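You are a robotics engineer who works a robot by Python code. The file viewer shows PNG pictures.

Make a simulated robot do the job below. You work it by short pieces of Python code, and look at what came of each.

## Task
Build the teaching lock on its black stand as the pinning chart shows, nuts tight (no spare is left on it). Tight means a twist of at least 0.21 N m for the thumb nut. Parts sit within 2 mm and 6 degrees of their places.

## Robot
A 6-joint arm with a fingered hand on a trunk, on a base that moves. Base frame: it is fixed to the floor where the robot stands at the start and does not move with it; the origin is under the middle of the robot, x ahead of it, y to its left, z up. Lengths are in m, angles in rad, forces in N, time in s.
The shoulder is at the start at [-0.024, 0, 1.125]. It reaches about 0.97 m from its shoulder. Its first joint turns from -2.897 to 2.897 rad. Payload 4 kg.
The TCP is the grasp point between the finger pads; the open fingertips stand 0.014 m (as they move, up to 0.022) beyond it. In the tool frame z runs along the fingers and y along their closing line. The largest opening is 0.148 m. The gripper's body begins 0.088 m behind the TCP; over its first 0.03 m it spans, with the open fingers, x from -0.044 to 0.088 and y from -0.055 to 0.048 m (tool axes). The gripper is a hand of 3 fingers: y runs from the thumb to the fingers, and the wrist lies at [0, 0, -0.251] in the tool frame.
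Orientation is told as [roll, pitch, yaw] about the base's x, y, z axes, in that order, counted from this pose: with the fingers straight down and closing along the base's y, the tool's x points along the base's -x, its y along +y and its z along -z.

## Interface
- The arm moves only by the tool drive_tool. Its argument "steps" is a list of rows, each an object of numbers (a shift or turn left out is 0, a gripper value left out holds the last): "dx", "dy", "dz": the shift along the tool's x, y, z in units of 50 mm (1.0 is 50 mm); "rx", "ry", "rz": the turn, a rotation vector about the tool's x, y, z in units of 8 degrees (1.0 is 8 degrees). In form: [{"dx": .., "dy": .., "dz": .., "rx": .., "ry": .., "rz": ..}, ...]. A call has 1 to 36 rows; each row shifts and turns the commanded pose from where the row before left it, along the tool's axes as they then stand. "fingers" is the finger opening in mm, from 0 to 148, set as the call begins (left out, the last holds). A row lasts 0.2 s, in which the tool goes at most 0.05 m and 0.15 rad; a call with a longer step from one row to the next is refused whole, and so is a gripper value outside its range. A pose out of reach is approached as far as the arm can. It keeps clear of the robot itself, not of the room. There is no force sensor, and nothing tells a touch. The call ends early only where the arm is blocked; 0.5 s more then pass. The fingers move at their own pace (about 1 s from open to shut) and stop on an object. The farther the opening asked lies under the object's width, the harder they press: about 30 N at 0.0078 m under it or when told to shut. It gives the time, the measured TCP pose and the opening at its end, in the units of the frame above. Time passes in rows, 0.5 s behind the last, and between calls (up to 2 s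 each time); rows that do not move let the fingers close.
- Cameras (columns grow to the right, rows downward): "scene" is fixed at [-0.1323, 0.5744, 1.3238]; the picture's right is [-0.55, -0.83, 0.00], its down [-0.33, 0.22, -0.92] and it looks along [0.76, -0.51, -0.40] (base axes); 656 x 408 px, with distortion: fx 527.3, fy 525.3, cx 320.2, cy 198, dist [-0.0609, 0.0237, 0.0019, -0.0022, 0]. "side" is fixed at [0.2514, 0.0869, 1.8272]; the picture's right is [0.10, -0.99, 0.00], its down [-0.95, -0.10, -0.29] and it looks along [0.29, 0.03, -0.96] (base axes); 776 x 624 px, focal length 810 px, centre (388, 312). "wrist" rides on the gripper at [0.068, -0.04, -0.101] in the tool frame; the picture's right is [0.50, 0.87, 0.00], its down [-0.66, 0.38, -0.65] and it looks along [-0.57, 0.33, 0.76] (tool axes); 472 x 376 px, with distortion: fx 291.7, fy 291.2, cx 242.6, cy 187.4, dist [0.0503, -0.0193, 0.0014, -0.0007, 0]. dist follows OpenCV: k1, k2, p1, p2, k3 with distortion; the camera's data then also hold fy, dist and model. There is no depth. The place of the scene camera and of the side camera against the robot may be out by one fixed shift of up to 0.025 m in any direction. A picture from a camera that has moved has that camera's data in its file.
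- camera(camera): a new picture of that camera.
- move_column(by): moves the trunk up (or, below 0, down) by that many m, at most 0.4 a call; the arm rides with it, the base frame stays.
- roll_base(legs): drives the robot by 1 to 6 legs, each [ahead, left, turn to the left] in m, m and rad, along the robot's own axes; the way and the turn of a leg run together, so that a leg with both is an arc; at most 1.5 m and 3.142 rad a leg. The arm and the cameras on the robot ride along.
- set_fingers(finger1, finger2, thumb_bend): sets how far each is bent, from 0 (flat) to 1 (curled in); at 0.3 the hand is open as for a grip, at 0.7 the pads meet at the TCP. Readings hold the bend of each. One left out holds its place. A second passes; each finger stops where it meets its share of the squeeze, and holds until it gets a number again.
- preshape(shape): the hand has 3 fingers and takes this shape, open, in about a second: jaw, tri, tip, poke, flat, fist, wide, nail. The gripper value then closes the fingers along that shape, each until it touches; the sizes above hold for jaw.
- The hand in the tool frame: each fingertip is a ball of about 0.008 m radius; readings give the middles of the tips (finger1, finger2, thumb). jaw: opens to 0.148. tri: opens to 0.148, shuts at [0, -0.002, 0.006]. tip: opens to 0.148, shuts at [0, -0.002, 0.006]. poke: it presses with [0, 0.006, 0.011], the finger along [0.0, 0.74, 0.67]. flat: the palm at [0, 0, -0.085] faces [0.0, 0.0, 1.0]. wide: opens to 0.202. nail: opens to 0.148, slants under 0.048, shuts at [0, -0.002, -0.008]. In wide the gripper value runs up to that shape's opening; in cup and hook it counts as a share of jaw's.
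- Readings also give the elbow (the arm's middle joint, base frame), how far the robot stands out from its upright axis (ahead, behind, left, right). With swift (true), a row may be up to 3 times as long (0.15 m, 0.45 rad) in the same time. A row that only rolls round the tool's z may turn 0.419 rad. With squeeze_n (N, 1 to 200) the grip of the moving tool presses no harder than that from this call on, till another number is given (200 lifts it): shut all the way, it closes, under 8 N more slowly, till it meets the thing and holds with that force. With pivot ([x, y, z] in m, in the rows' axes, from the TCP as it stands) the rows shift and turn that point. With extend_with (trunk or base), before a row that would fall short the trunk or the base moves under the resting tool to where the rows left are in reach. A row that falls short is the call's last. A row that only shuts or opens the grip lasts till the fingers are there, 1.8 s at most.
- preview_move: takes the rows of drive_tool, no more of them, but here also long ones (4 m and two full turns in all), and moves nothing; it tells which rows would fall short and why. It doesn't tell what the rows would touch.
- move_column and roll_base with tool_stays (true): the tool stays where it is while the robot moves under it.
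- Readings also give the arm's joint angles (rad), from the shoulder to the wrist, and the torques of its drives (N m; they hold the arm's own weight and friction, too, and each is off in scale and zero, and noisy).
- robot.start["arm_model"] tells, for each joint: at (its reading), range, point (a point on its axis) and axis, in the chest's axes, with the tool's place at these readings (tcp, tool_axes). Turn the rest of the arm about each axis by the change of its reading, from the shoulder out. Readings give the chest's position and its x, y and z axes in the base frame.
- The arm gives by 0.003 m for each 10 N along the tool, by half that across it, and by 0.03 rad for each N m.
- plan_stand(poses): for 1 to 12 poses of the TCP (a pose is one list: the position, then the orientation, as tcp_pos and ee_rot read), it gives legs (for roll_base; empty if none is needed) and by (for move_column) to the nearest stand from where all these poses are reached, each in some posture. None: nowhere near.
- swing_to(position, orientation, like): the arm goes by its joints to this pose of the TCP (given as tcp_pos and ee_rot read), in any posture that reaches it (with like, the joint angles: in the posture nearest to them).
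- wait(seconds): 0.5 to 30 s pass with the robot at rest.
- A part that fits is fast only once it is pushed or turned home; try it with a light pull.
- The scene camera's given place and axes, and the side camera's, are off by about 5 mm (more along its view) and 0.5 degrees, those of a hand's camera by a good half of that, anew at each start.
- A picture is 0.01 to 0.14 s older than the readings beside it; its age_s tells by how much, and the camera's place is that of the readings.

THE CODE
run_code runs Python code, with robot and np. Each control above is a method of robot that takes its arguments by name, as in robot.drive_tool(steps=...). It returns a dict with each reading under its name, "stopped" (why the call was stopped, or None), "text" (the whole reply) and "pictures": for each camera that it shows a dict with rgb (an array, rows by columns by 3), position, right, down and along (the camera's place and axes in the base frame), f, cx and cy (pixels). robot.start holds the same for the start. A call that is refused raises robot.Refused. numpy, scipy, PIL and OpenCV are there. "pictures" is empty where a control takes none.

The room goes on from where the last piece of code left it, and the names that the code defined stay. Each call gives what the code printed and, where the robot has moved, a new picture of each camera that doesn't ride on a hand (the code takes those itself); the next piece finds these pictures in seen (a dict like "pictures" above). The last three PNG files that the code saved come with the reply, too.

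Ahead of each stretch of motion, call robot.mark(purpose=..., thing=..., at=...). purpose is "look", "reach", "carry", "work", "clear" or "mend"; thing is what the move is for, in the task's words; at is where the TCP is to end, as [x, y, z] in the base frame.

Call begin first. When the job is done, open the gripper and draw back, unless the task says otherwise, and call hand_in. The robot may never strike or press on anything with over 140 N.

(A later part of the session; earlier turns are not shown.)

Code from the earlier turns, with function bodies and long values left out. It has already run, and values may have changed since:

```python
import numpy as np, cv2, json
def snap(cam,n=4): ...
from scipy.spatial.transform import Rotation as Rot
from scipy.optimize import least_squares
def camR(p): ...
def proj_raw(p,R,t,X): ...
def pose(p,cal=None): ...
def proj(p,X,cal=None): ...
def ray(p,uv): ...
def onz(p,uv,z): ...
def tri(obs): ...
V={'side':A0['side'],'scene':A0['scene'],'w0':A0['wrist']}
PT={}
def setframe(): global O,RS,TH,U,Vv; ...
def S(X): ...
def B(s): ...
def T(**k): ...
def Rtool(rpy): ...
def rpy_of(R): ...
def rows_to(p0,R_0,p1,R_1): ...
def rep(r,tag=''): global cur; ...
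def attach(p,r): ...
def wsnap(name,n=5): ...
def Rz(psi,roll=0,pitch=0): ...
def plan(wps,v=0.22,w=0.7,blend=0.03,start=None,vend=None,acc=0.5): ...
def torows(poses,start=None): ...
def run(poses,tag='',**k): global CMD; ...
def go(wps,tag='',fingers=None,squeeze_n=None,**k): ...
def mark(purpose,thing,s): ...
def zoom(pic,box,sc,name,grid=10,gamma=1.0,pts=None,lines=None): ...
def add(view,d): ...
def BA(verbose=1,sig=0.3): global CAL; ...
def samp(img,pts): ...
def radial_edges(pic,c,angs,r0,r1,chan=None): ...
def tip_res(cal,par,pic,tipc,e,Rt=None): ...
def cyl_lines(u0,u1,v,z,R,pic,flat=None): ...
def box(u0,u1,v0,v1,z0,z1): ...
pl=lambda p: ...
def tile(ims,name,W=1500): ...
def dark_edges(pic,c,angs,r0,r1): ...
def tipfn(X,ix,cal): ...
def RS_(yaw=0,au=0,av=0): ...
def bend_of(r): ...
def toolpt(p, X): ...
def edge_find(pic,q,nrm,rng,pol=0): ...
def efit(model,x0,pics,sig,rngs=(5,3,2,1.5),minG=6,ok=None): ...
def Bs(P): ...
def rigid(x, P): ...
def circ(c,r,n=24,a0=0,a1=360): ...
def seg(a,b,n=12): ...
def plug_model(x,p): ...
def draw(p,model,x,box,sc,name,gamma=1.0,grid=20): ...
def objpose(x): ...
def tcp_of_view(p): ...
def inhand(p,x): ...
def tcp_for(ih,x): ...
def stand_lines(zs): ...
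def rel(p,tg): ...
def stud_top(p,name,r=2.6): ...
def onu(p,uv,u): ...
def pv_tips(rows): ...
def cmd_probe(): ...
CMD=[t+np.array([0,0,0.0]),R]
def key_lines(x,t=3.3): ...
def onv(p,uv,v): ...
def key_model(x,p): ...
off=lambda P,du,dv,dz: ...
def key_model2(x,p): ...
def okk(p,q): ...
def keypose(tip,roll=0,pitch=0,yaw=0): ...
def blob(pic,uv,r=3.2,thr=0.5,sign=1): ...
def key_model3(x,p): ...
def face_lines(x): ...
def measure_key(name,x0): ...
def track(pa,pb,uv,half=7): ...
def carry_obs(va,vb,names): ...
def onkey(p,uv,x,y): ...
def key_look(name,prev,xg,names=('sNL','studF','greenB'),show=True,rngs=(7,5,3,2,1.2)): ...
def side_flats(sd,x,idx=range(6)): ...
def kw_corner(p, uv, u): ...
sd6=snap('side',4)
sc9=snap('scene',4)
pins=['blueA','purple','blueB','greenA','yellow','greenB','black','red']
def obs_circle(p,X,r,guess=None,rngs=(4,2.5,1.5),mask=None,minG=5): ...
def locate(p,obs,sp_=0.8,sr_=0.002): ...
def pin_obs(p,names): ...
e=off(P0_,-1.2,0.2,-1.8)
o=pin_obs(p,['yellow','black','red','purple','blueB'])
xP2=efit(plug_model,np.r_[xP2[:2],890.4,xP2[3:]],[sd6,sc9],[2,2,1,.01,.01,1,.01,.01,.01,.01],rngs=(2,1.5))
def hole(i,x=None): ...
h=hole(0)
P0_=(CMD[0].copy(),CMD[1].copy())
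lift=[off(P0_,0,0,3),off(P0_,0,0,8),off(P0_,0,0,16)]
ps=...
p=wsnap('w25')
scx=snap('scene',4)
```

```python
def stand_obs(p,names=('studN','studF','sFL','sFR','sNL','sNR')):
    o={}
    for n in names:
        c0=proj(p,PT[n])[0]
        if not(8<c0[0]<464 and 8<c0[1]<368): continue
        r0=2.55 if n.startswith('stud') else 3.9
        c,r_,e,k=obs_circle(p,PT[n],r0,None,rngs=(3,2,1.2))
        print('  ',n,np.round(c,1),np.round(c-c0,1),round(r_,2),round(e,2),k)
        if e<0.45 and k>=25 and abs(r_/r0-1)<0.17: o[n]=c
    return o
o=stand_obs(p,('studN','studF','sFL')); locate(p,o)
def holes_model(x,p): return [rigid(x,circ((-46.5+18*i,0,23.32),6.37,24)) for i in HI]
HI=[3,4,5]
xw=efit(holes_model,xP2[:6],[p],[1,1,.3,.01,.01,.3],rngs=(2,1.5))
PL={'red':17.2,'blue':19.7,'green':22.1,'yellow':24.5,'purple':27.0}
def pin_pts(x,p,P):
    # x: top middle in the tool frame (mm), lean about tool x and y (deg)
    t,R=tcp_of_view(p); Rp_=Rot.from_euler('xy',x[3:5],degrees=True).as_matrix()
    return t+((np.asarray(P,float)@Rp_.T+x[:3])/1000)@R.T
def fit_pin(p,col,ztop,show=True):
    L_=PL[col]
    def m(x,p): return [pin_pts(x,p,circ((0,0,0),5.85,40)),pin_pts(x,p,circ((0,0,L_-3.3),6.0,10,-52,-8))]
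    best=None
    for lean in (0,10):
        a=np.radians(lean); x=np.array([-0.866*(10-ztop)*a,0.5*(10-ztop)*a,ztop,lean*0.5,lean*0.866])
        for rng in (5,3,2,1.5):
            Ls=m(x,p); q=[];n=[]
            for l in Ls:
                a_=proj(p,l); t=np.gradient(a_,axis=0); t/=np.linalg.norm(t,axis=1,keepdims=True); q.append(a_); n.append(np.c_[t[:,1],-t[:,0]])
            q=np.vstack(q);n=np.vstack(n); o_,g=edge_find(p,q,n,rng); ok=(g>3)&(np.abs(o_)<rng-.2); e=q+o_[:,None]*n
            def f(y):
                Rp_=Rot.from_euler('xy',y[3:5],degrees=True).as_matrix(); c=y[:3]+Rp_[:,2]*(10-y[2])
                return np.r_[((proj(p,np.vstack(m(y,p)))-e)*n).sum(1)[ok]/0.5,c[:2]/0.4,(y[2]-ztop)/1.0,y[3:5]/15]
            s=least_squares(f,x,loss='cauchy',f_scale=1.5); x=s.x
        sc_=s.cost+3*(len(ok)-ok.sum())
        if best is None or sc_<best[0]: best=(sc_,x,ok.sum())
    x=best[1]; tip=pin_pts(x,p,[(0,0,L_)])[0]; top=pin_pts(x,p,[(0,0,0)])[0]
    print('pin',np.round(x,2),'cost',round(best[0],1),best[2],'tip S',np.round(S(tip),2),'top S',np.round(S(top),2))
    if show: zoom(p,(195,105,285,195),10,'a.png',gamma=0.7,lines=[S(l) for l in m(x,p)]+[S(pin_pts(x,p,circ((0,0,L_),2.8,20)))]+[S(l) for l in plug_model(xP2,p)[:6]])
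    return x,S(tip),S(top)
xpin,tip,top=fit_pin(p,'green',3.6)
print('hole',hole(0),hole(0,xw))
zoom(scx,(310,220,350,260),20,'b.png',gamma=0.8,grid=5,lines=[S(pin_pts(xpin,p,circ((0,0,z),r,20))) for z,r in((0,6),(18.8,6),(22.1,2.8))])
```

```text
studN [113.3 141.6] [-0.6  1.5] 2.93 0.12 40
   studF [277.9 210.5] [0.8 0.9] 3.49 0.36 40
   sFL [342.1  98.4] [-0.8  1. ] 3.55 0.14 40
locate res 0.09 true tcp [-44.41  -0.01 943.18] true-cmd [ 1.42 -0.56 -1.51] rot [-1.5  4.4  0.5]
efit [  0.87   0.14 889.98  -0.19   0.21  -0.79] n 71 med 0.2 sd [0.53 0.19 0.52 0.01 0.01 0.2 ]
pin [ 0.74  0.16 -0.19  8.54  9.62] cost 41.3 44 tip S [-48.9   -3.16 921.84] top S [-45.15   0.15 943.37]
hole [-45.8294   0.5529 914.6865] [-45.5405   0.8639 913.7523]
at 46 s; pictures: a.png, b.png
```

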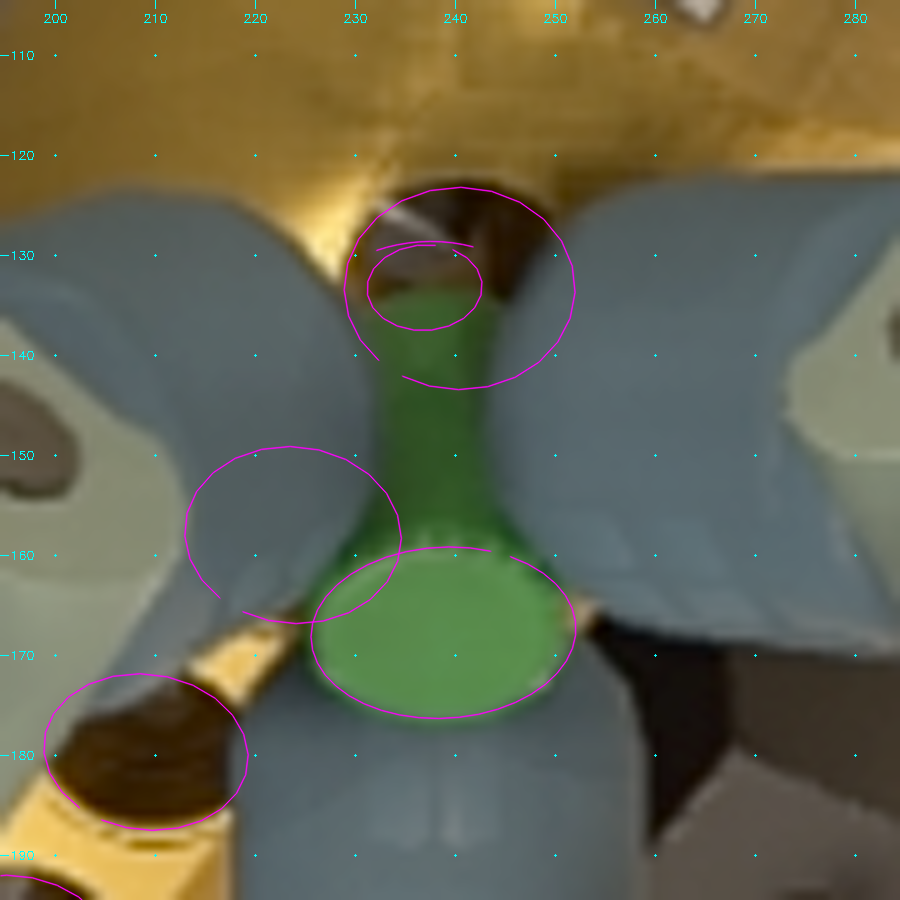

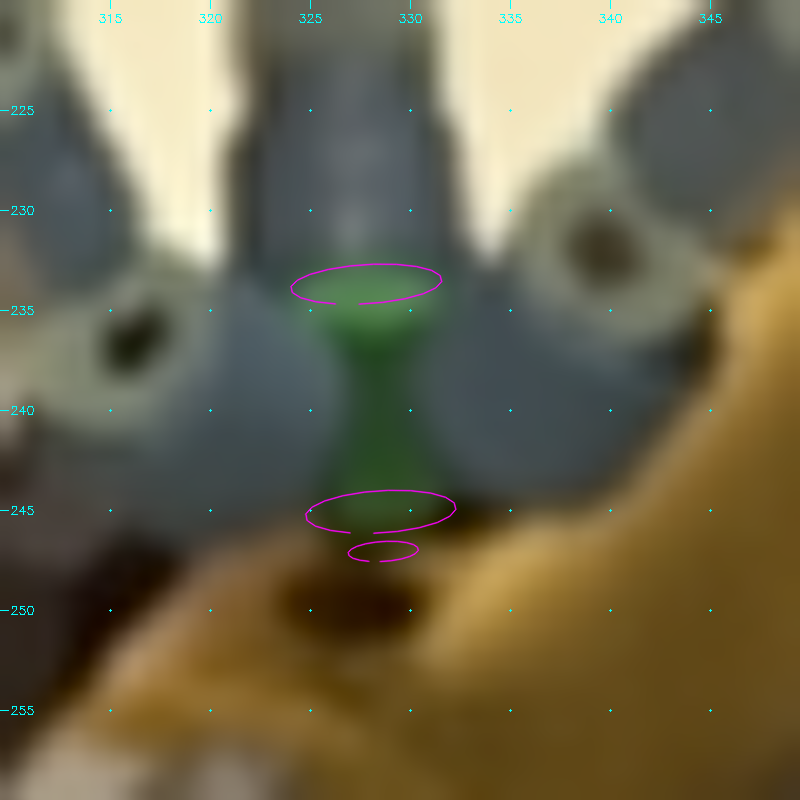

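```python
def pin_profile(p,xc):
    a=p['rgb'][105:195,int(xc)-1:int(xc)+2].astype(float).mean(1); return a
a=pin_profile(p,238); print([(105+i,tuple(int(v) for v in a[i])) for i in list(range(25,32))+list(range(49,58))+list(range(68,75))])
def fit_pin2(p,col,ztop,top_lr,top_near,top_far,low,low_x=None):
    L_=PL[col]
    def f(y):
        q=proj(p,pin_pts(y,p,circ((0,0,0),5.9,90))); ql=proj(p,pin_pts(y,p,circ((0,0,L_-3.3),6.0,90)))
        Rp_=Rot.from_euler('xy',y[3:5],degrees=True).as_matrix(); c=y[:3]+Rp_[:,2]*(10-y[2])
        r=[(q[:,0].min()-top_lr[0])/.5,(q[:,0].max()-top_lr[1])/.5,(q[:,1].min()-top_near)/.8,(q[:,1].max()-top_far)/.4,(ql[:,1].min()-low)/.6]
        if low_x is not None: r.append((ql[:,0].mean()-low_x)/1.0)
        return np.r_[r,c[:2]/0.5,(y[2]-ztop)/1.5,y[3:5]/10]
    s=least_squares(f,[0,0,ztop,0,0]); x=s.x
    tip=S(pin_pts(x,p,[(0,0,L_)])[0]); top=S(pin_pts(x,p,[(0,0,0)])[0])
    print('pin',np.round(x,2),'res',np.round(s.fun,1),'tip',np.round(tip,2),'top',np.round(top,2)); return x,tip,top
xpin,tip,top=fit_pin2(p,'green',2.5,(225.3,251.3),158,176.6,133.5,238)
print('w23 check'); 
q=proj(V['w23'],PT['greenB']+circ((0,0,0),5.9,90)/1000); print(q.min(0),q.max(0)); q=proj(V['w23'],PT['greenB']+circ((0,0,-14.6),6.3,90)/1000); print(q.min(0),q.max(0))
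tile([zoom(p,(195,105,285,195),8,None,gamma=0.7,lines=[S(pin_pts(xpin,p,circ((0,0,z),r,30))) for z,r in((0,5.9),(18.8,6),(22.1,2.8))]),zoom(scx,(310,220,350,260),18,None,gamma=0.8,grid=5,lines=[S(pin_pts(xpin,p,circ((0,0,z),r,20))) for z,r in((0,6),(18.8,6),(22.1,2.8))])],'a.png')
```

```text
[(130, (39, 31, 22)), (131, (45, 35, 23)), (132, (45, 36, 19)), (133, (38, 37, 13)), (134, (36, 49, 17)), (135, (34, 57, 20)), (136, (31, 59, 20)), (154, (24, 52, 16)), (155, (25, 54, 17)), (156, (24, 56, 16)), (157, (31, 67, 23)), (158, (38, 76, 29)), (159, (50, 88, 39)), (160, (68, 109, 56)), (161, (57, 102, 45)), (162, (55, 103, 44)), (173, (56, 108, 46)), (174, (56, 108, 46)), (175, (57, 108, 49)), (176, (56, 100, 54)), (177, (42, 70, 47)), (178, (47, 63, 58)), (179, (54, 65, 67))]
pin [-0.55  0.6   2.1   2.1   1.83] res [-0.2  0.2 -1.4  1.2 -1.2 -0.1 -0.6  0.6 -0.3  0.2  0.2] tip [-44.67  -0.25 919.  ] top [-43.87   0.59 941.07]
w23 check
[226.7628 151.2309] [253.0066 172.5406]
[227.0267 133.2385] [252.8886 155.2828]
at 46 s; pictures: a.png
```

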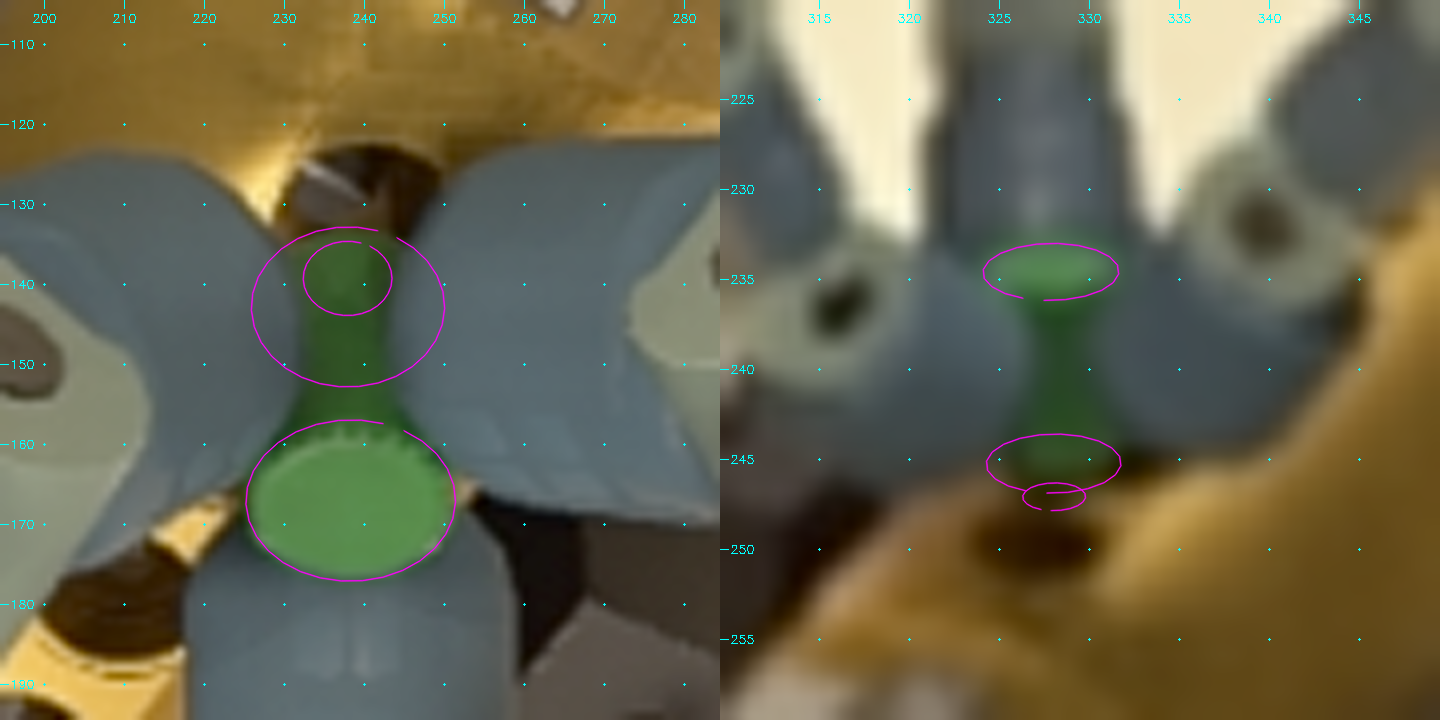

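```python
P0_=(CMD[0].copy(),CMD[1].copy())
r=run([off(P0_,-0.5,0.8,-2),off(P0_,-0.6,1.0,-5.5),off(P0_,-0.6,1.0,-9),off(P0_,-0.7,1.0,-12),off(P0_,-0.7,1.0,-13.3)],'green into hole 1')
p=wsnap('w26'); o=stand_obs(p,('studN','studF','sFL')); locate(p,o)
zoom(p,(170,90,310,230),8,'a.png',gamma=0.7,lines=[S(l) for l in plug_model(xP2,p)[:6]])
```

```text
green into hole 1 t 47.6 stop None tcp [0.4891 0.1465 0.9317] S [-45.4   2.  931.7] rpy [ -0.17   0.06 -58.5 ] open 0.0088 jaw bend [0.68, 0.68, 0.67]
   tips [[10.0, 5.8, 5.8], [-10.1, 5.1, 5.8], [-0.2, -11.3, 5.3]] q [-0.312, 0.323, 0.0, 2.093, -0.068, 0.604, -0.183] tau [-1.08, -13.79, 0.13, -4.33, 0.2, -0.39, 0.06]
   rows 5 meas-cmd S mm [1.2 0.4 0.3] mrad [-3.   1.   0.1]
cam raw-minus-model (tool mm) [ 0.5 -1.7 -1. ] rot mrad [2.  0.7 0.4]
   studN [105.6 156.4] [3.4 4. ] 2.58 0.25 17
   studF [275.  223.3] [-0.   0.8] 2.97 0.12 40
   sFL [343.4 105.8] [-0.5  0.5] 3.53 0.09 40
locate res 0.17 true tcp [-45.71   1.92 931.43] true-cmd [0.82 0.37 0.04] rot [-2.4  1.7 -0.6]
at 48 s; pictures: scene, side, a.png
```

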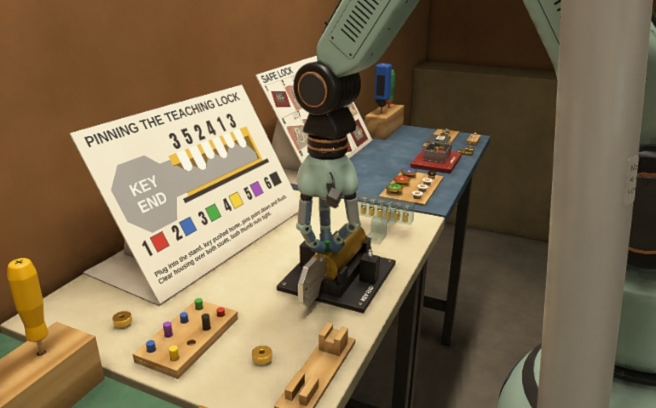

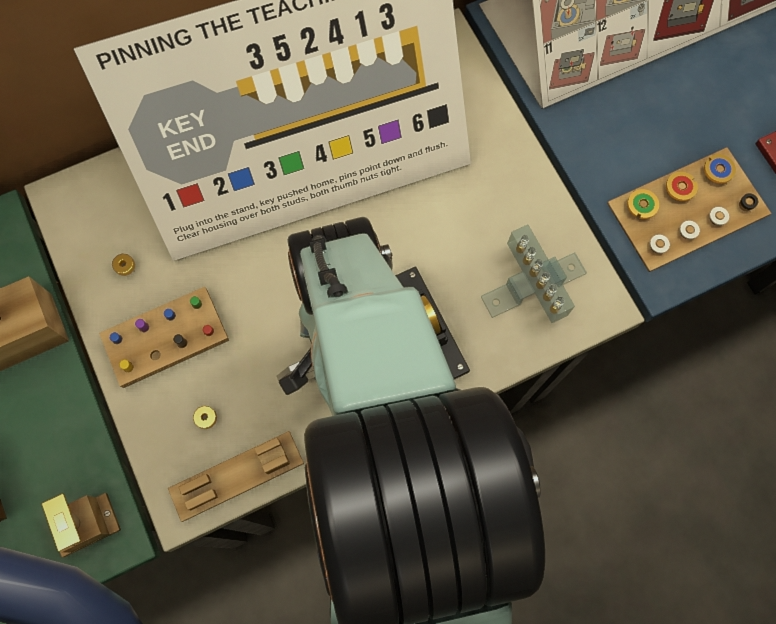

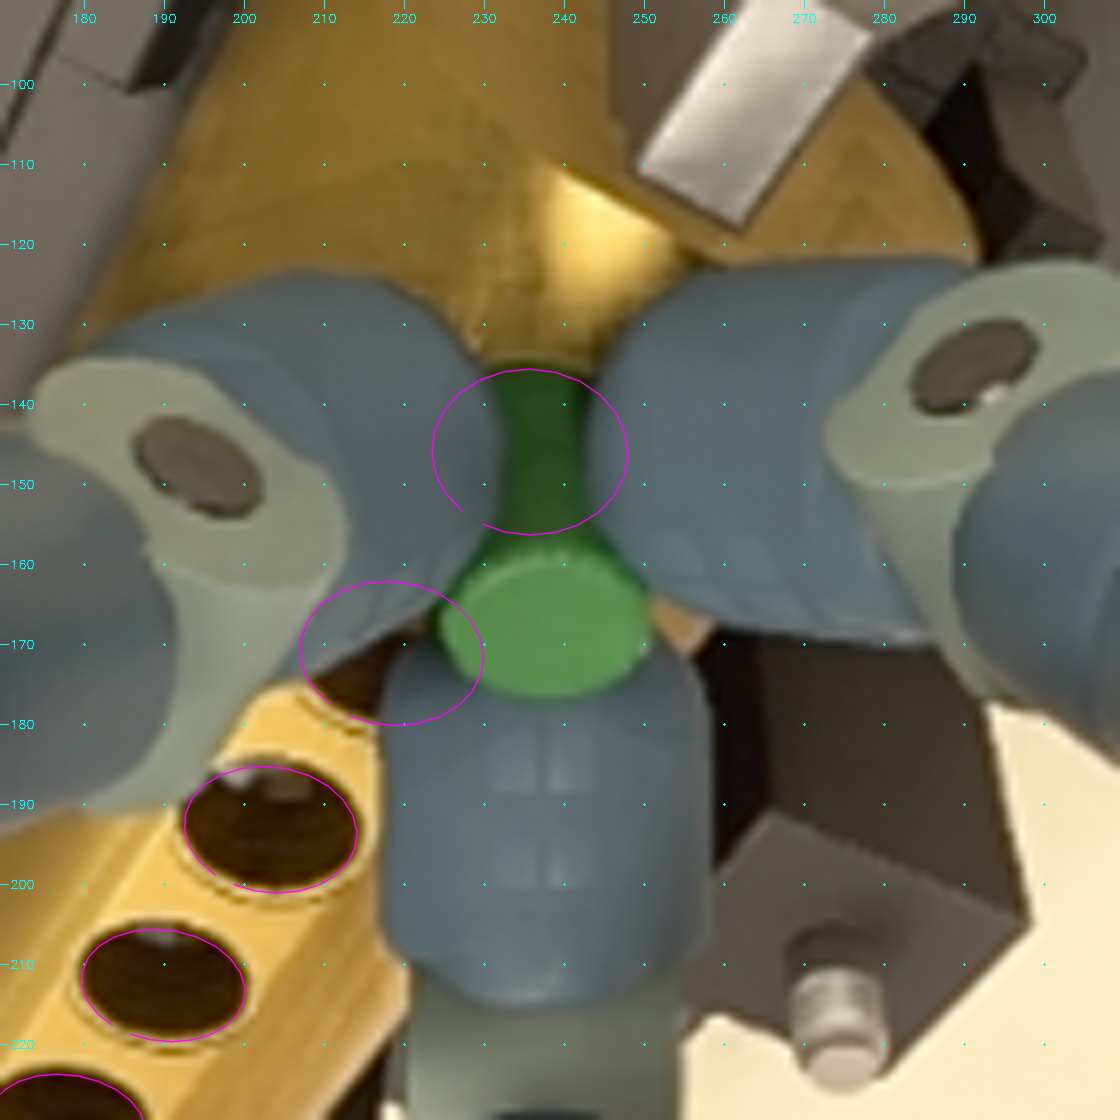

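```python
def to_pin(name,label,ztcp,yaw=0,opening=22):
    g=S(PT[name]); P0_=(CMD[0].copy(),CMD[1].copy())
    st=[P0_,off(P0_,0,0,0.5),off(P0_,0,0,5)]
    Rg=RS_(yaw)
    ps=st+plan([off(P0_,-5,5,36),(B((g[0],g[1],940)),Rg),(B((g[0]-0.3,g[1]-0.5,ztcp)),Rg)],start=st[-1],v=0.2,acc=0.35,blend=[0.018,0.03],vend=(0.012,0.04))
    mark('reach',label,(g[0],g[1],ztcp))
    return run(ps,'to '+name,fingers=float(opening))
def look_pin(vn,name,others):
    p=wsnap(vn); o=pin_obs(p,[name]+others); locate(p,o); print('pin in tool',toolpt(p,PT[name]))
    sd=snap('side',3); scx=snap('scene',3)
    tile([zoom(p,(130,50,350,270),4,None,grid=20,pts=proj(p,np.array([PT[n] for n in [name]+others])),gamma=0.8),zoom(sd,(325,290,445,380),5,None,gamma=0.8),zoom(scx,(305,215,375,275),10,None,gamma=0.8)],'a.png')
    return p
r=to_pin('purple','purple pin 5',875.5)
p=look_pin('w27','purple',['yellow','black','red','blueB','blueA','greenA'])
```

```text
to purple t 51.9 stop None tcp [0.4992 0.4117 0.8756] S [-266.2  149.1  875.6] rpy [ -0.17   0.17 -58.5 ] open 0.0217 jaw bend [0.64, 0.64, 0.64]
   tips [[17.3, 9.9, 6.0], [-17.0, 8.8, 5.6], [-0.5, -19.5, 5.4]] q [-0.761, 0.738, 0.0, 1.541, -0.127, 0.771, 0.297] tau [-1.99, -21.31, -0.24, -5.5, -0.03, -0.05, -0.03]
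   rows 16 meas-cmd S mm [-1.   0.   0.1] mrad [-3.   3.   0.1]
cam raw-minus-model (tool mm) [-1.4 -0.7  0.5] rot mrad [ 0.6  0.9 -1.1]
   purple [ 0.9 -1.1] 5.69 0.39 38
   yellow [ 1.8 -3.3] 5.71 0.2 39
   black [ 1.2 -0.7] 5.82 0.28 19
   red [ 0.3 -0.7] 5.92 0.16 19
   blueB [ 0.6 -0.8] 5.73 0.19 39
   blueA [ 2.1 -2.5] 5.93 0.17 40
   greenA [ 0.6 -0.5] 5.85 0.13 36
locate res 0.44 true tcp [-264.94  149.14  875.14] true-cmd [ 0.23  0.02 -0.36] rot [-3.2  3.8  1.7]
pin in tool [-0.0832  0.4888  3.8416]
at 52 s; pictures: scene, side, a.png
```

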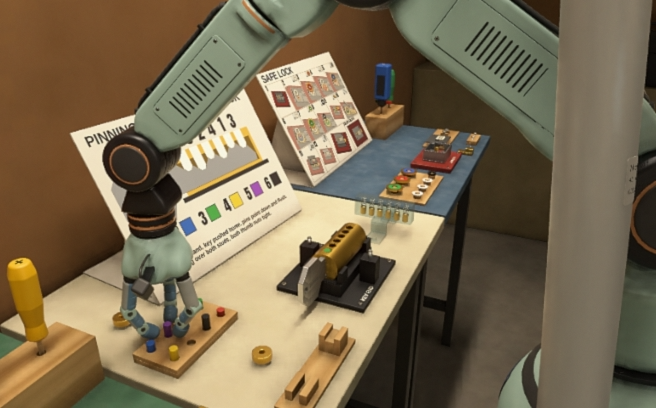

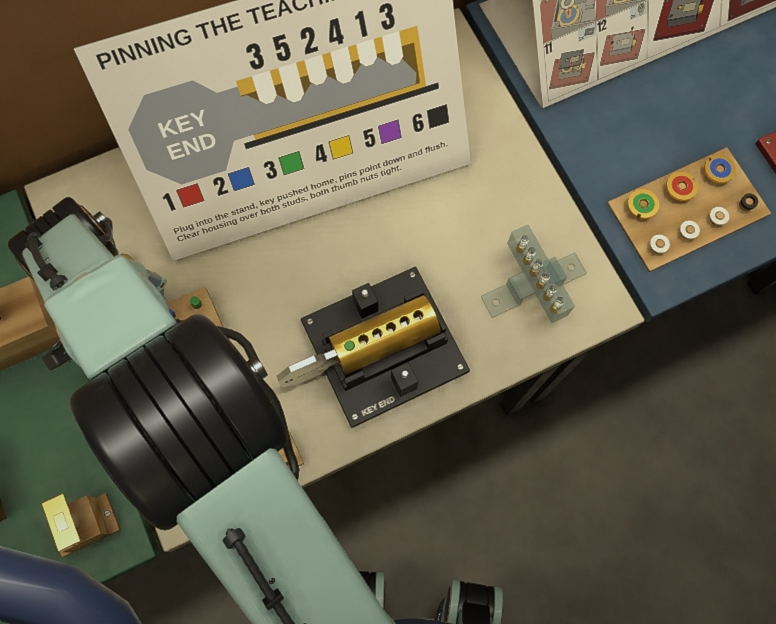

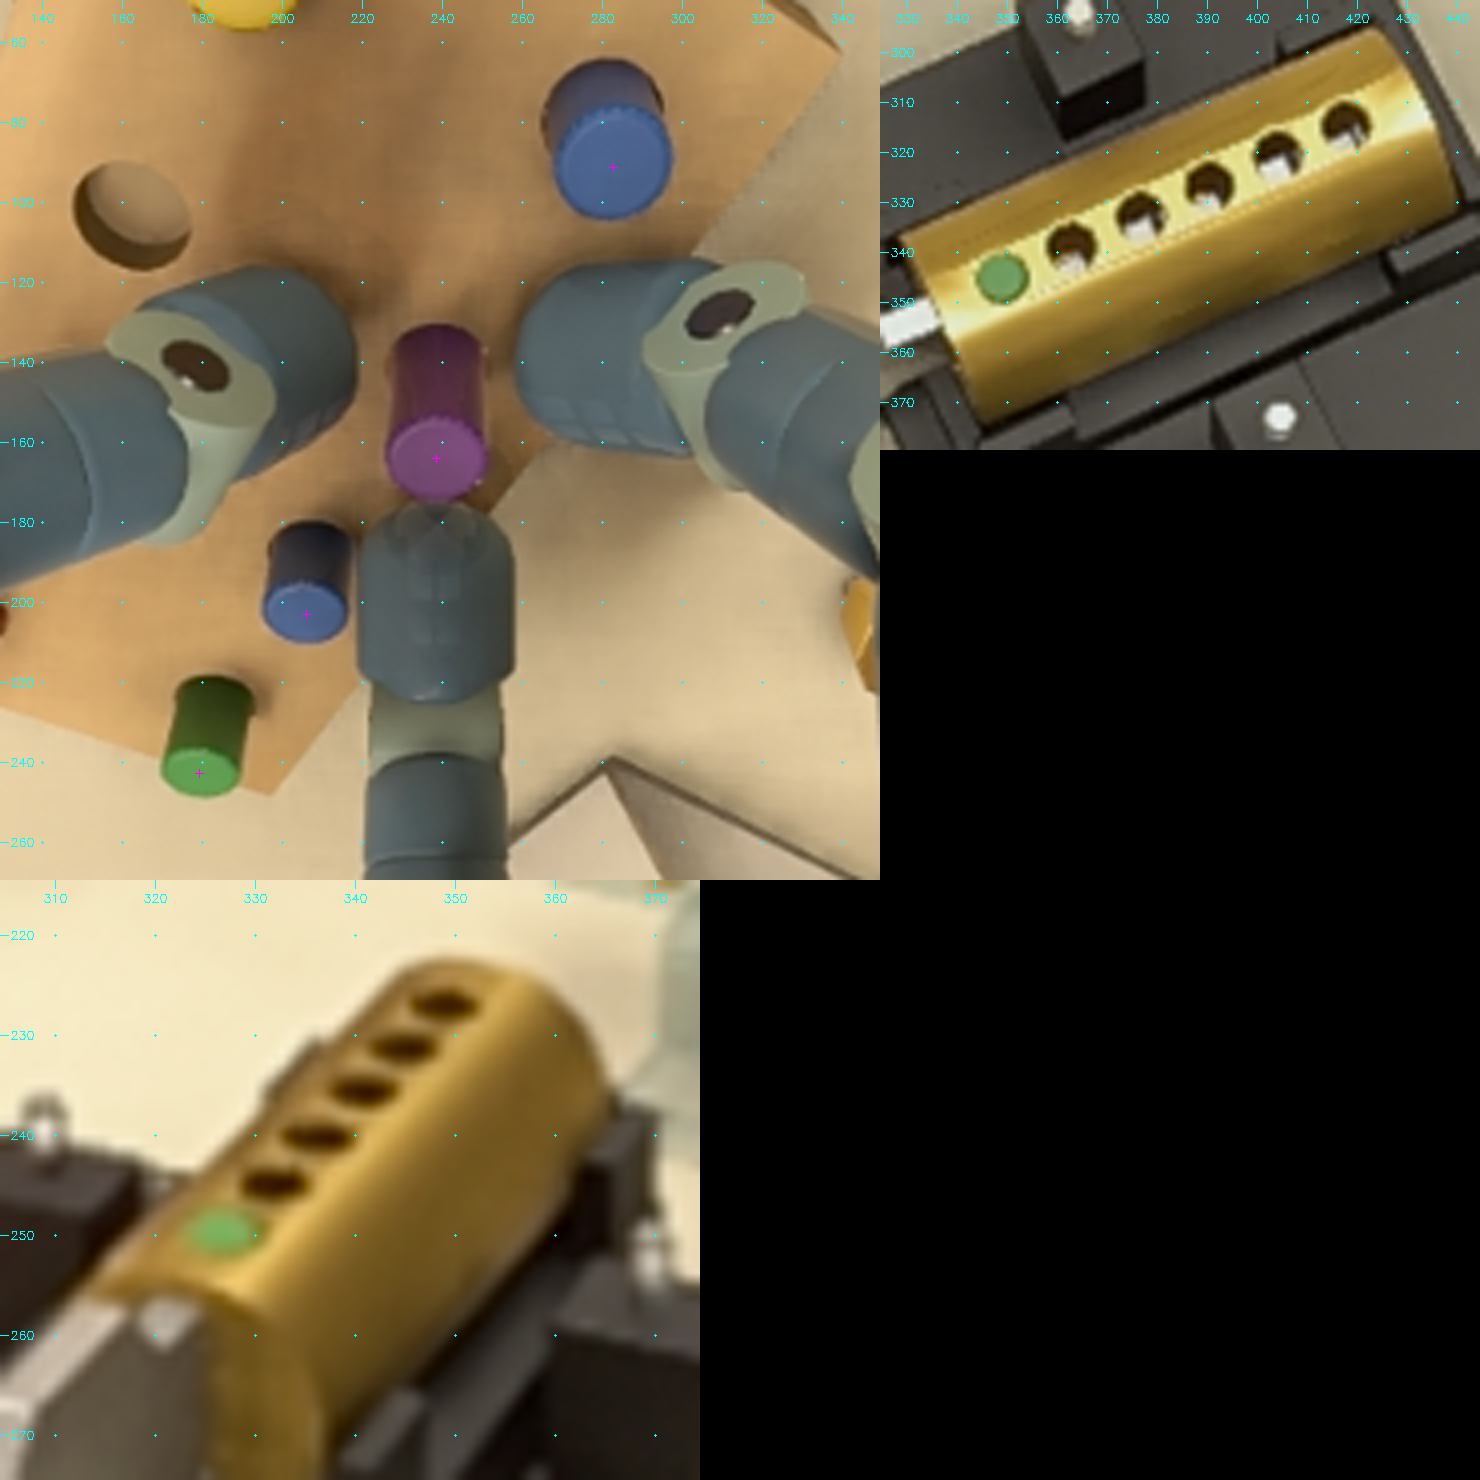

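```python
HOLE=lambda i: np.array([0.75-46.5+18*i, 0.05-0.0134*(-46.5+18*i), 913.9])
def carry_pin(label,col,i,ztop,corr=(0,0,0),yaw=0):
    P0_=off((CMD[0].copy(),CMD[1].copy()),*corr); h=HOLE(i)
    st=[P0_,P0_,P0_,off(P0_,0,0,3),off(P0_,0,0,8),off(P0_,0,0,16)]
    zh=h[2]+5+ztop+PL[col]+1
    top=max(zh+18,972); Rg=RS_(yaw)
    ps=st+plan([(B((*S(P0_[0])[:2],948)),P0_[1]),(B((h[0]-14,h[1]+7,top)),Rg),(B((h[0]-0.9,h[1],zh)),Rg)],start=st[-1],v=0.18,acc=0.35,blend=[0.03,0.015],vend=(0.008,0.04))
    mark('carry',label,(h[0],h[1],932))
    return run(ps,label+' over hole %d'%(i+1),fingers=0.0,squeeze_n=6.0)
def look_hole(vn,col,ztop,names=('studN','studF','sFL','sFR','sNL')):
    p=wsnap(vn); o=stand_obs(p,names); locate(p,o); scx=snap('scene',4)
    return p,scx
def show_pin(p,scx,i):
    c=proj(scx,B(HOLE(i)))[0]
    tile([zoom(p,(195,105,285,195),9,None,gamma=0.7,lines=[circ(HOLE(j),6.37,24).tolist()+[circ(HOLE(j),6.37,24)[0].tolist()] for j in range(6)]),zoom(scx,(c[0]-18,c[1]-30,c[0]+18,c[1]+10),18,None,gamma=0.8,grid=5),zoom(p,(60,0,420,290),3,None,grid=20,gamma=0.8,lines=[circ(HOLE(j),6.37,24) for j in range(6)])],'a.png')
r=carry_pin('purple pin 5','purple',1,3.0,corr=(0,0.4,-0.5))
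p,scx=look_hole('w28','purple',3.0,('studN','studF','sFL')); show_pin(p,scx,1)
```

```text
purple pin 5 over hole 2 t 56.5 stop None tcp [0.4975 0.1308 0.95  ] S [-27.6   0.9 950. ] rpy [ -0.17   0.17 -58.5 ] open 0.0085 jaw bend [0.68, 0.68, 0.67]
   tips [[11.1, 5.2, 5.6], [-9.1, 5.4, 6.6], [0.1, -11.4, 5.6]] q [-0.271, 0.291, 0.0, 2.072, -0.052, 0.653, -0.239] tau [-1.19, -14.71, 0.03, -5.02, -0.09, 0.04, 0.01]
   rows 19 meas-cmd S mm [1.1 0.5 0.1] mrad [-3.   3.   0.1]
cam raw-minus-model (tool mm) [ 0.  -1.5 -0.1] rot mrad [ 0.6  1.5 -1.3]
   studN [122.1 112.7] [-1.6  1.6] 3.0 0.06 40
   studF [289.6 189.6] [0.9 1.8] 3.48 0.39 40
   sFL [355.8  73.7] [-0.5  0.7] 3.49 0.1 40
locate res 0.03 true tcp [-28.01   0.93 949.95] true-cmd [0.64 0.5  0.05] rot [-3.   3.3  0.3]
at 57 s; pictures: scene, side, a.png
```

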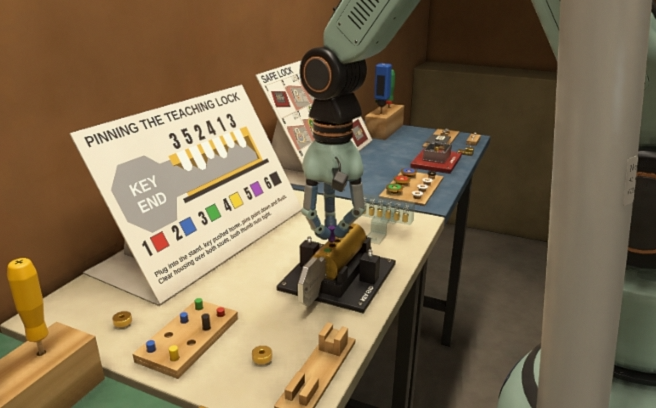

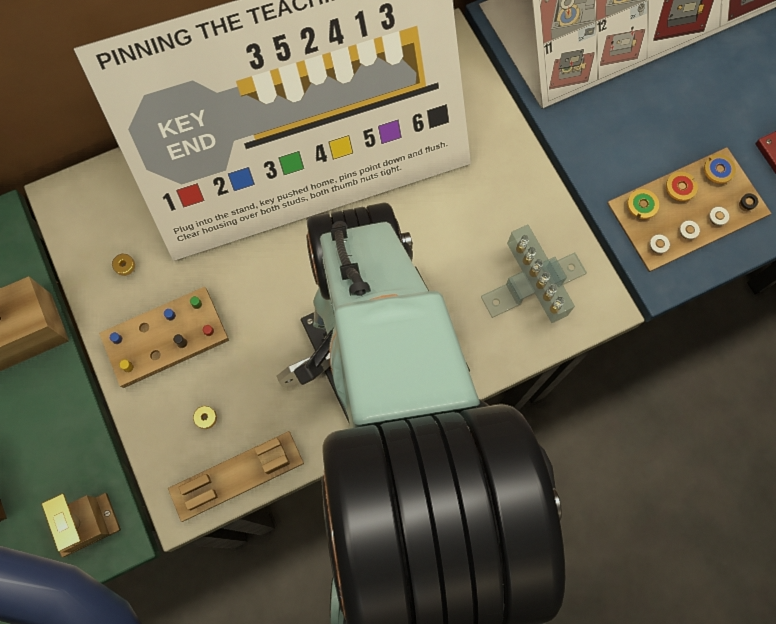

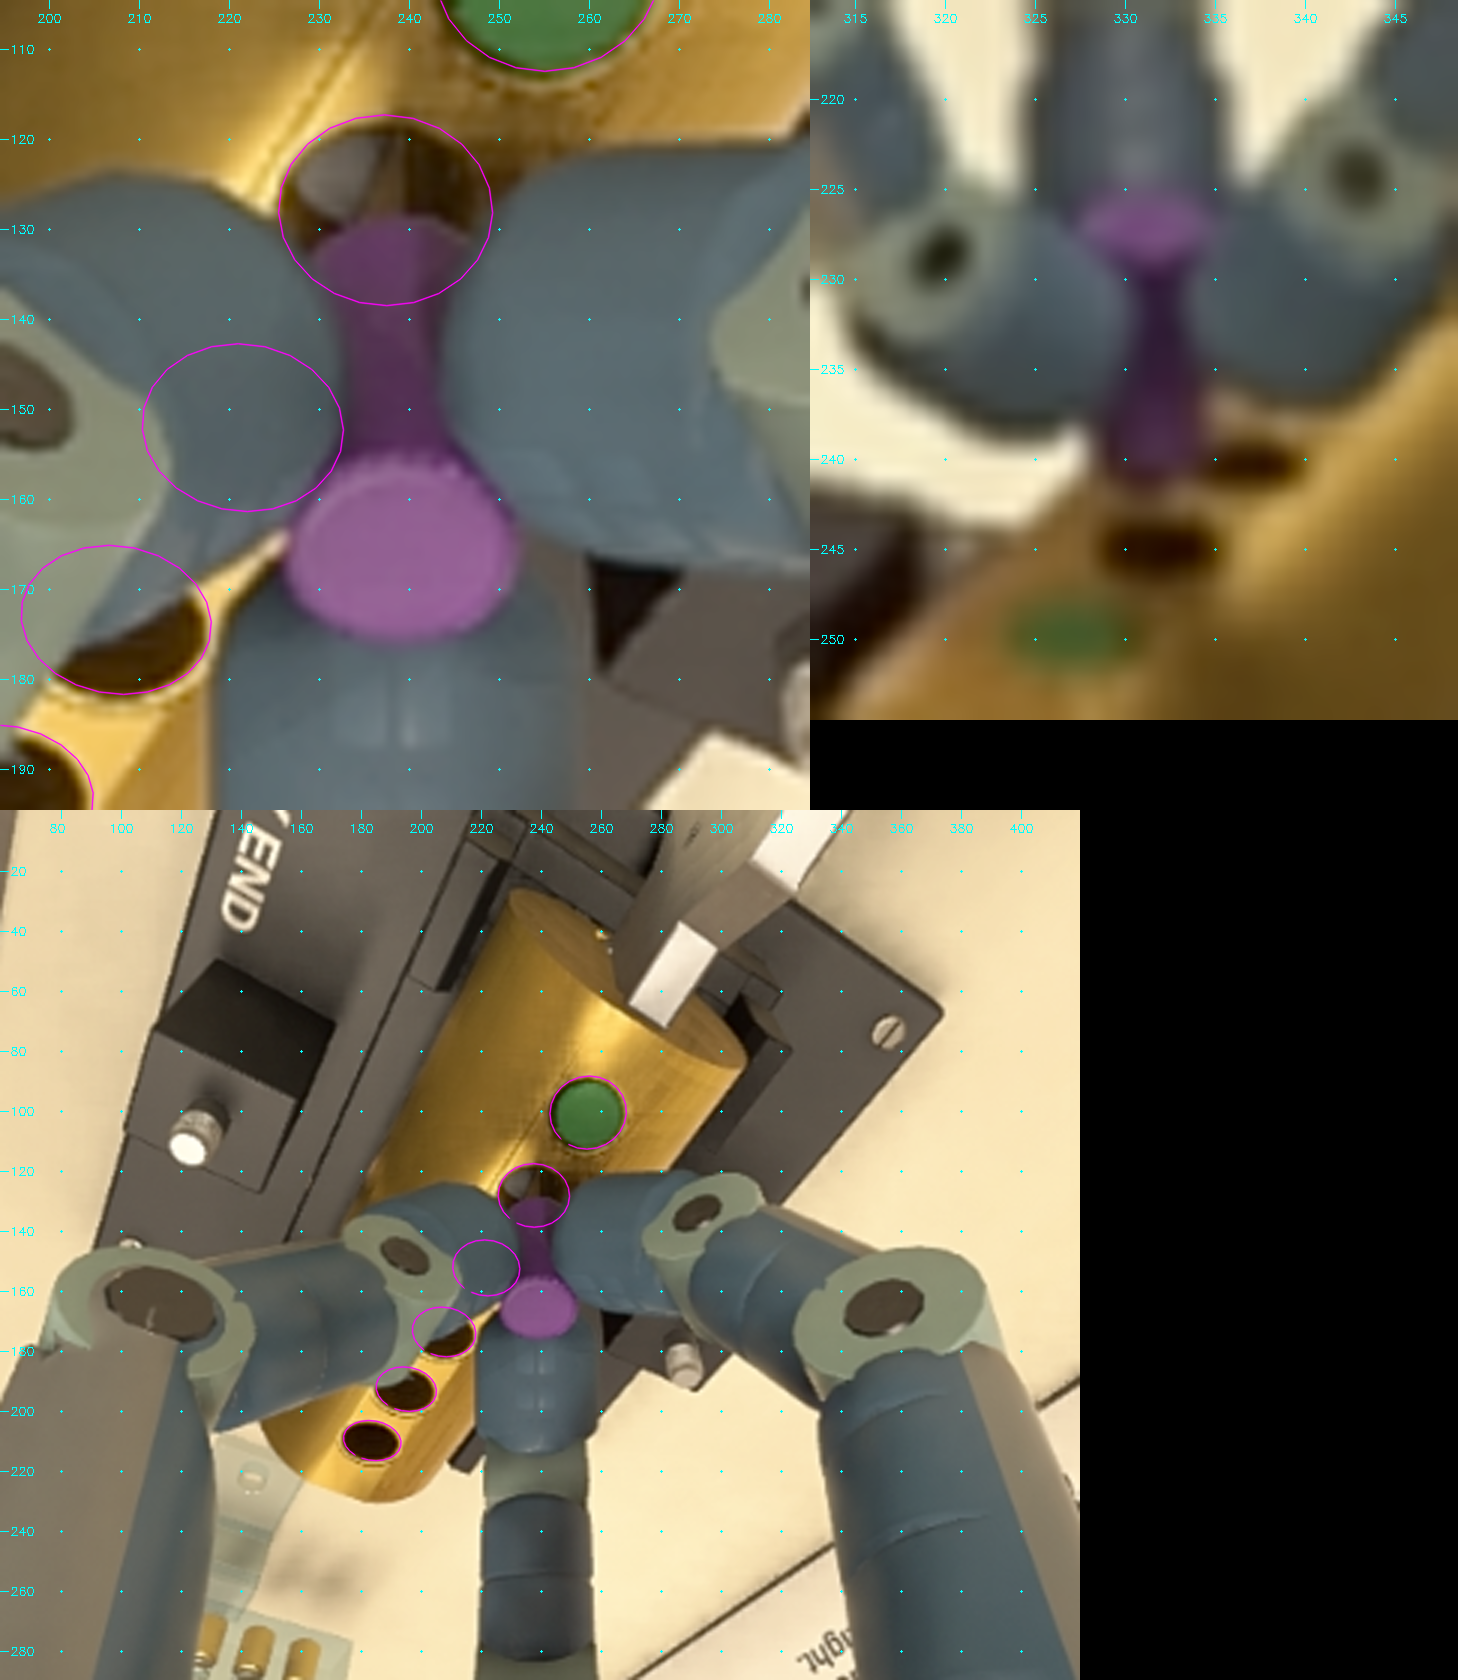

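```python
def insert(p,label,i,tip,top,zend=932.0,bias=(0.3,-0.4)):
    h=HOLE(i); t=S(tcp_of_view(p)[0]); aim=0.7*tip+0.3*top
    d=h[:2]-aim[:2]+bias; print('offset',np.round(h[:2]-tip[:2],2),'corr',np.round(d,2))
    assert np.abs(d).max()<5
    dz=zend-t[2]-1.0
    P0_=(CMD[0].copy(),CMD[1].copy()); n=int(np.ceil(-dz/3.5))+1
    f=np.linspace(0,1,n+1)[1:]; f=0.5*f+0.5*(0.5-0.5*np.cos(np.pi*f))
    r=run([off(P0_,*(d*min(1,0.7+0.3*k)),dz*g) for k,g in enumerate(f)],label+' into hole')
    return r
xpin,tip,top=fit_pin2(p,'purple',3.0,(226.0,252.3),155,176.2,128.5,238.3)
r=insert(p,'purple',1,tip,top)
p=wsnap('w29'); o=stand_obs(p,('studF','sFL')); locate(p,o)
zoom(p,(170,90,310,230),6,'a.png',gamma=0.7,lines=[circ(HOLE(j),6.37,24) for j in range(6)])
```

```text
pin [ 0.33  0.52  2.16  0.63 -2.07] res [-0.1 -0.1 -0.3  0.1 -0.2 -0.2  0.1  0.9 -0.6  0.1 -0.2] tip [-27.46   1.07 920.8 ] top [-28.34   1.44 947.79]
offset [-0.29 -0.64] corr [ 0.27 -1.15]
purple into hole t 58.1 stop None tcp [0.4972 0.1322 0.9322] S [-28.9   1.4 932.2] rpy [ -0.06   0.17 -58.5 ] open 0.0085 jaw bend [0.68, 0.69, 0.67]
   tips [[11.1, 5.2, 5.6], [-9.1, 5.4, 6.6], [0.1, -11.4, 5.6]] q [-0.269, 0.325, 0.0, 2.086, -0.058, 0.606, -0.236] tau [-0.34, -13.04, 0.28, -3.29, 0.05, 0.0, -0.02]
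   rows 7 meas-cmd S mm [-0.6  2.1  1.2] mrad [-1.   3.   0.1]
cam raw-minus-model (tool mm) [-0.6 -3.   0. ] rot mrad [1.7 2.4 1.2]
   studF [293.3 208. ] [3.1 0.9] 2.98 0.19 40
   sFL [363.6  83.6] [ 1.5 -0.7] 2.55 0.4 40
locate res 0.12 true tcp [-28.18  -0.24 931.6 ] true-cmd [0.2  0.48 0.65] rot [-1.4  3.  -0.3]
at 58 s; pictures: scene, side, a.png
```

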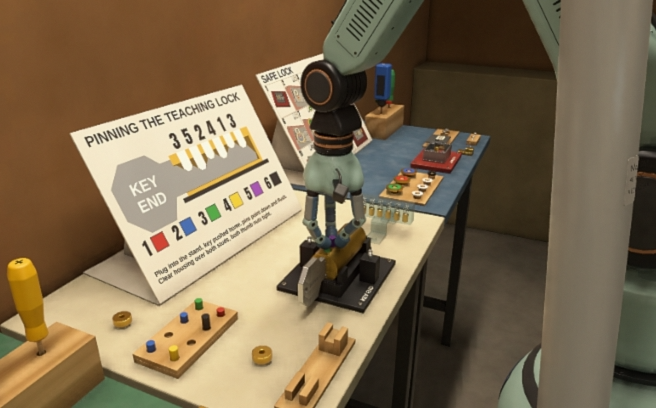

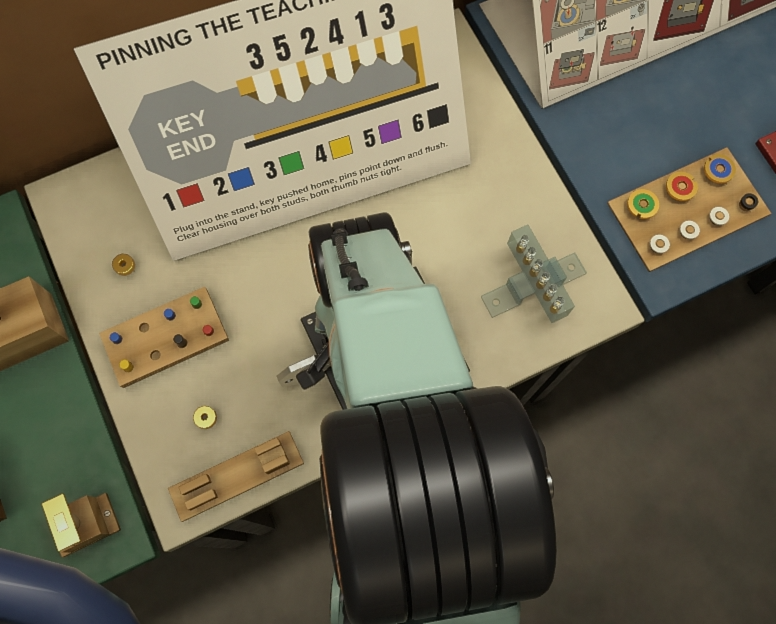

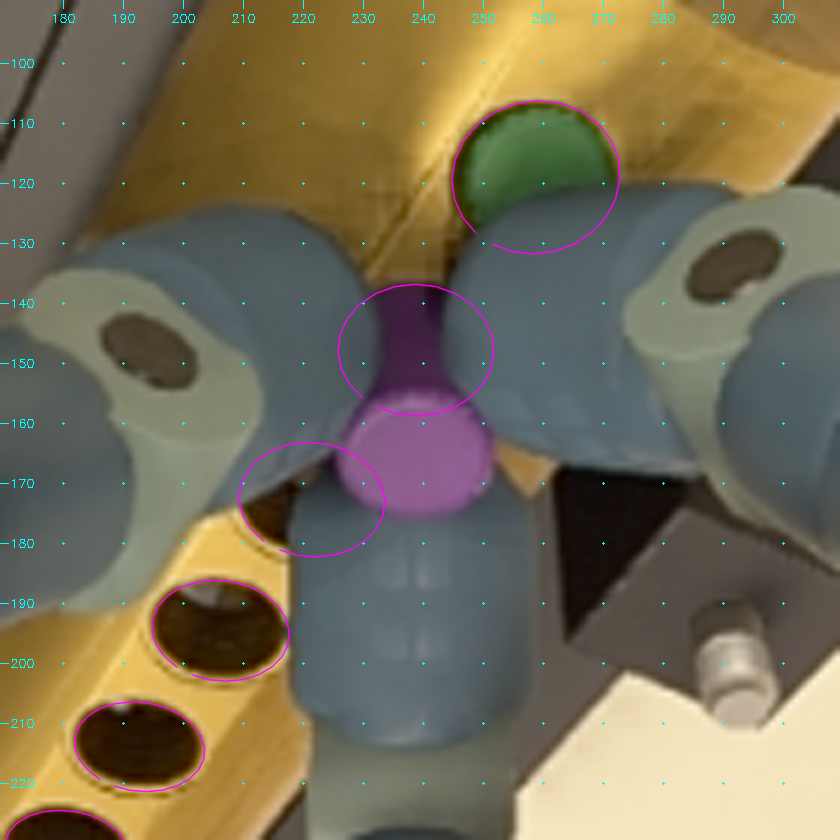

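```python
print(S(CMD[0]) if isinstance(CMD,(list,tuple)) else CMD)
```

```text
[-28.3773  -0.7166 930.9508]
at 58 s; pictures: none, as the robot has not moved
```

```python
r=to_pin('blueB','blue pin 2',871.3,yaw=35)
p=look_pin('w30','blueB',['greenA','black','red','blueA','yellow'])
```

```text
to blueB t 62.3 stop None tcp [0.5189 0.382  0.8726] S [-230.6  150.4  872.6] rpy [  0.11  -0.11 -23.61] open 0.0241 jaw bend [0.64, 0.64, 0.63]
   tips [[17.7, 8.5, 6.7], [-16.5, 9.8, 6.4], [-0.2, -18.3, 5.3]] q [-0.7, 0.726, 0.0, 1.569, -0.126, 0.747, -0.37] tau [-1.84, -21.53, 0.02, -5.28, -0.06, -0.05, -0.01]
   rows 16 meas-cmd S mm [-1.4  1.1  1.3] mrad [ 2.8 -0.5 -1.8]
cam raw-minus-model (tool mm) [ 0.8 -1.4  1.1] rot mrad [1.  0.1 1.5]
   blueB [5.1 0.7] 5.86 0.17 39
   greenA [4.7 1.6] 5.59 0.18 32
   black [1.1 0.8] 6.79 0.27 22
   red [5.3 1.2] 5.76 0.28 37
   blueA [ 1.5 -0.4] 5.91 0.21 9
   yellow [ 6.1 -1.5] 5.9 0.45 15
locate res 0.49 true tcp [-228.52  149.29  871.97] true-cmd [0.68 0.02 0.67] rot [ 2.8  0.2 -2.8]
pin in tool [0.047  0.5916 7.6714]
at 62 s; pictures: scene, side, a.png
```

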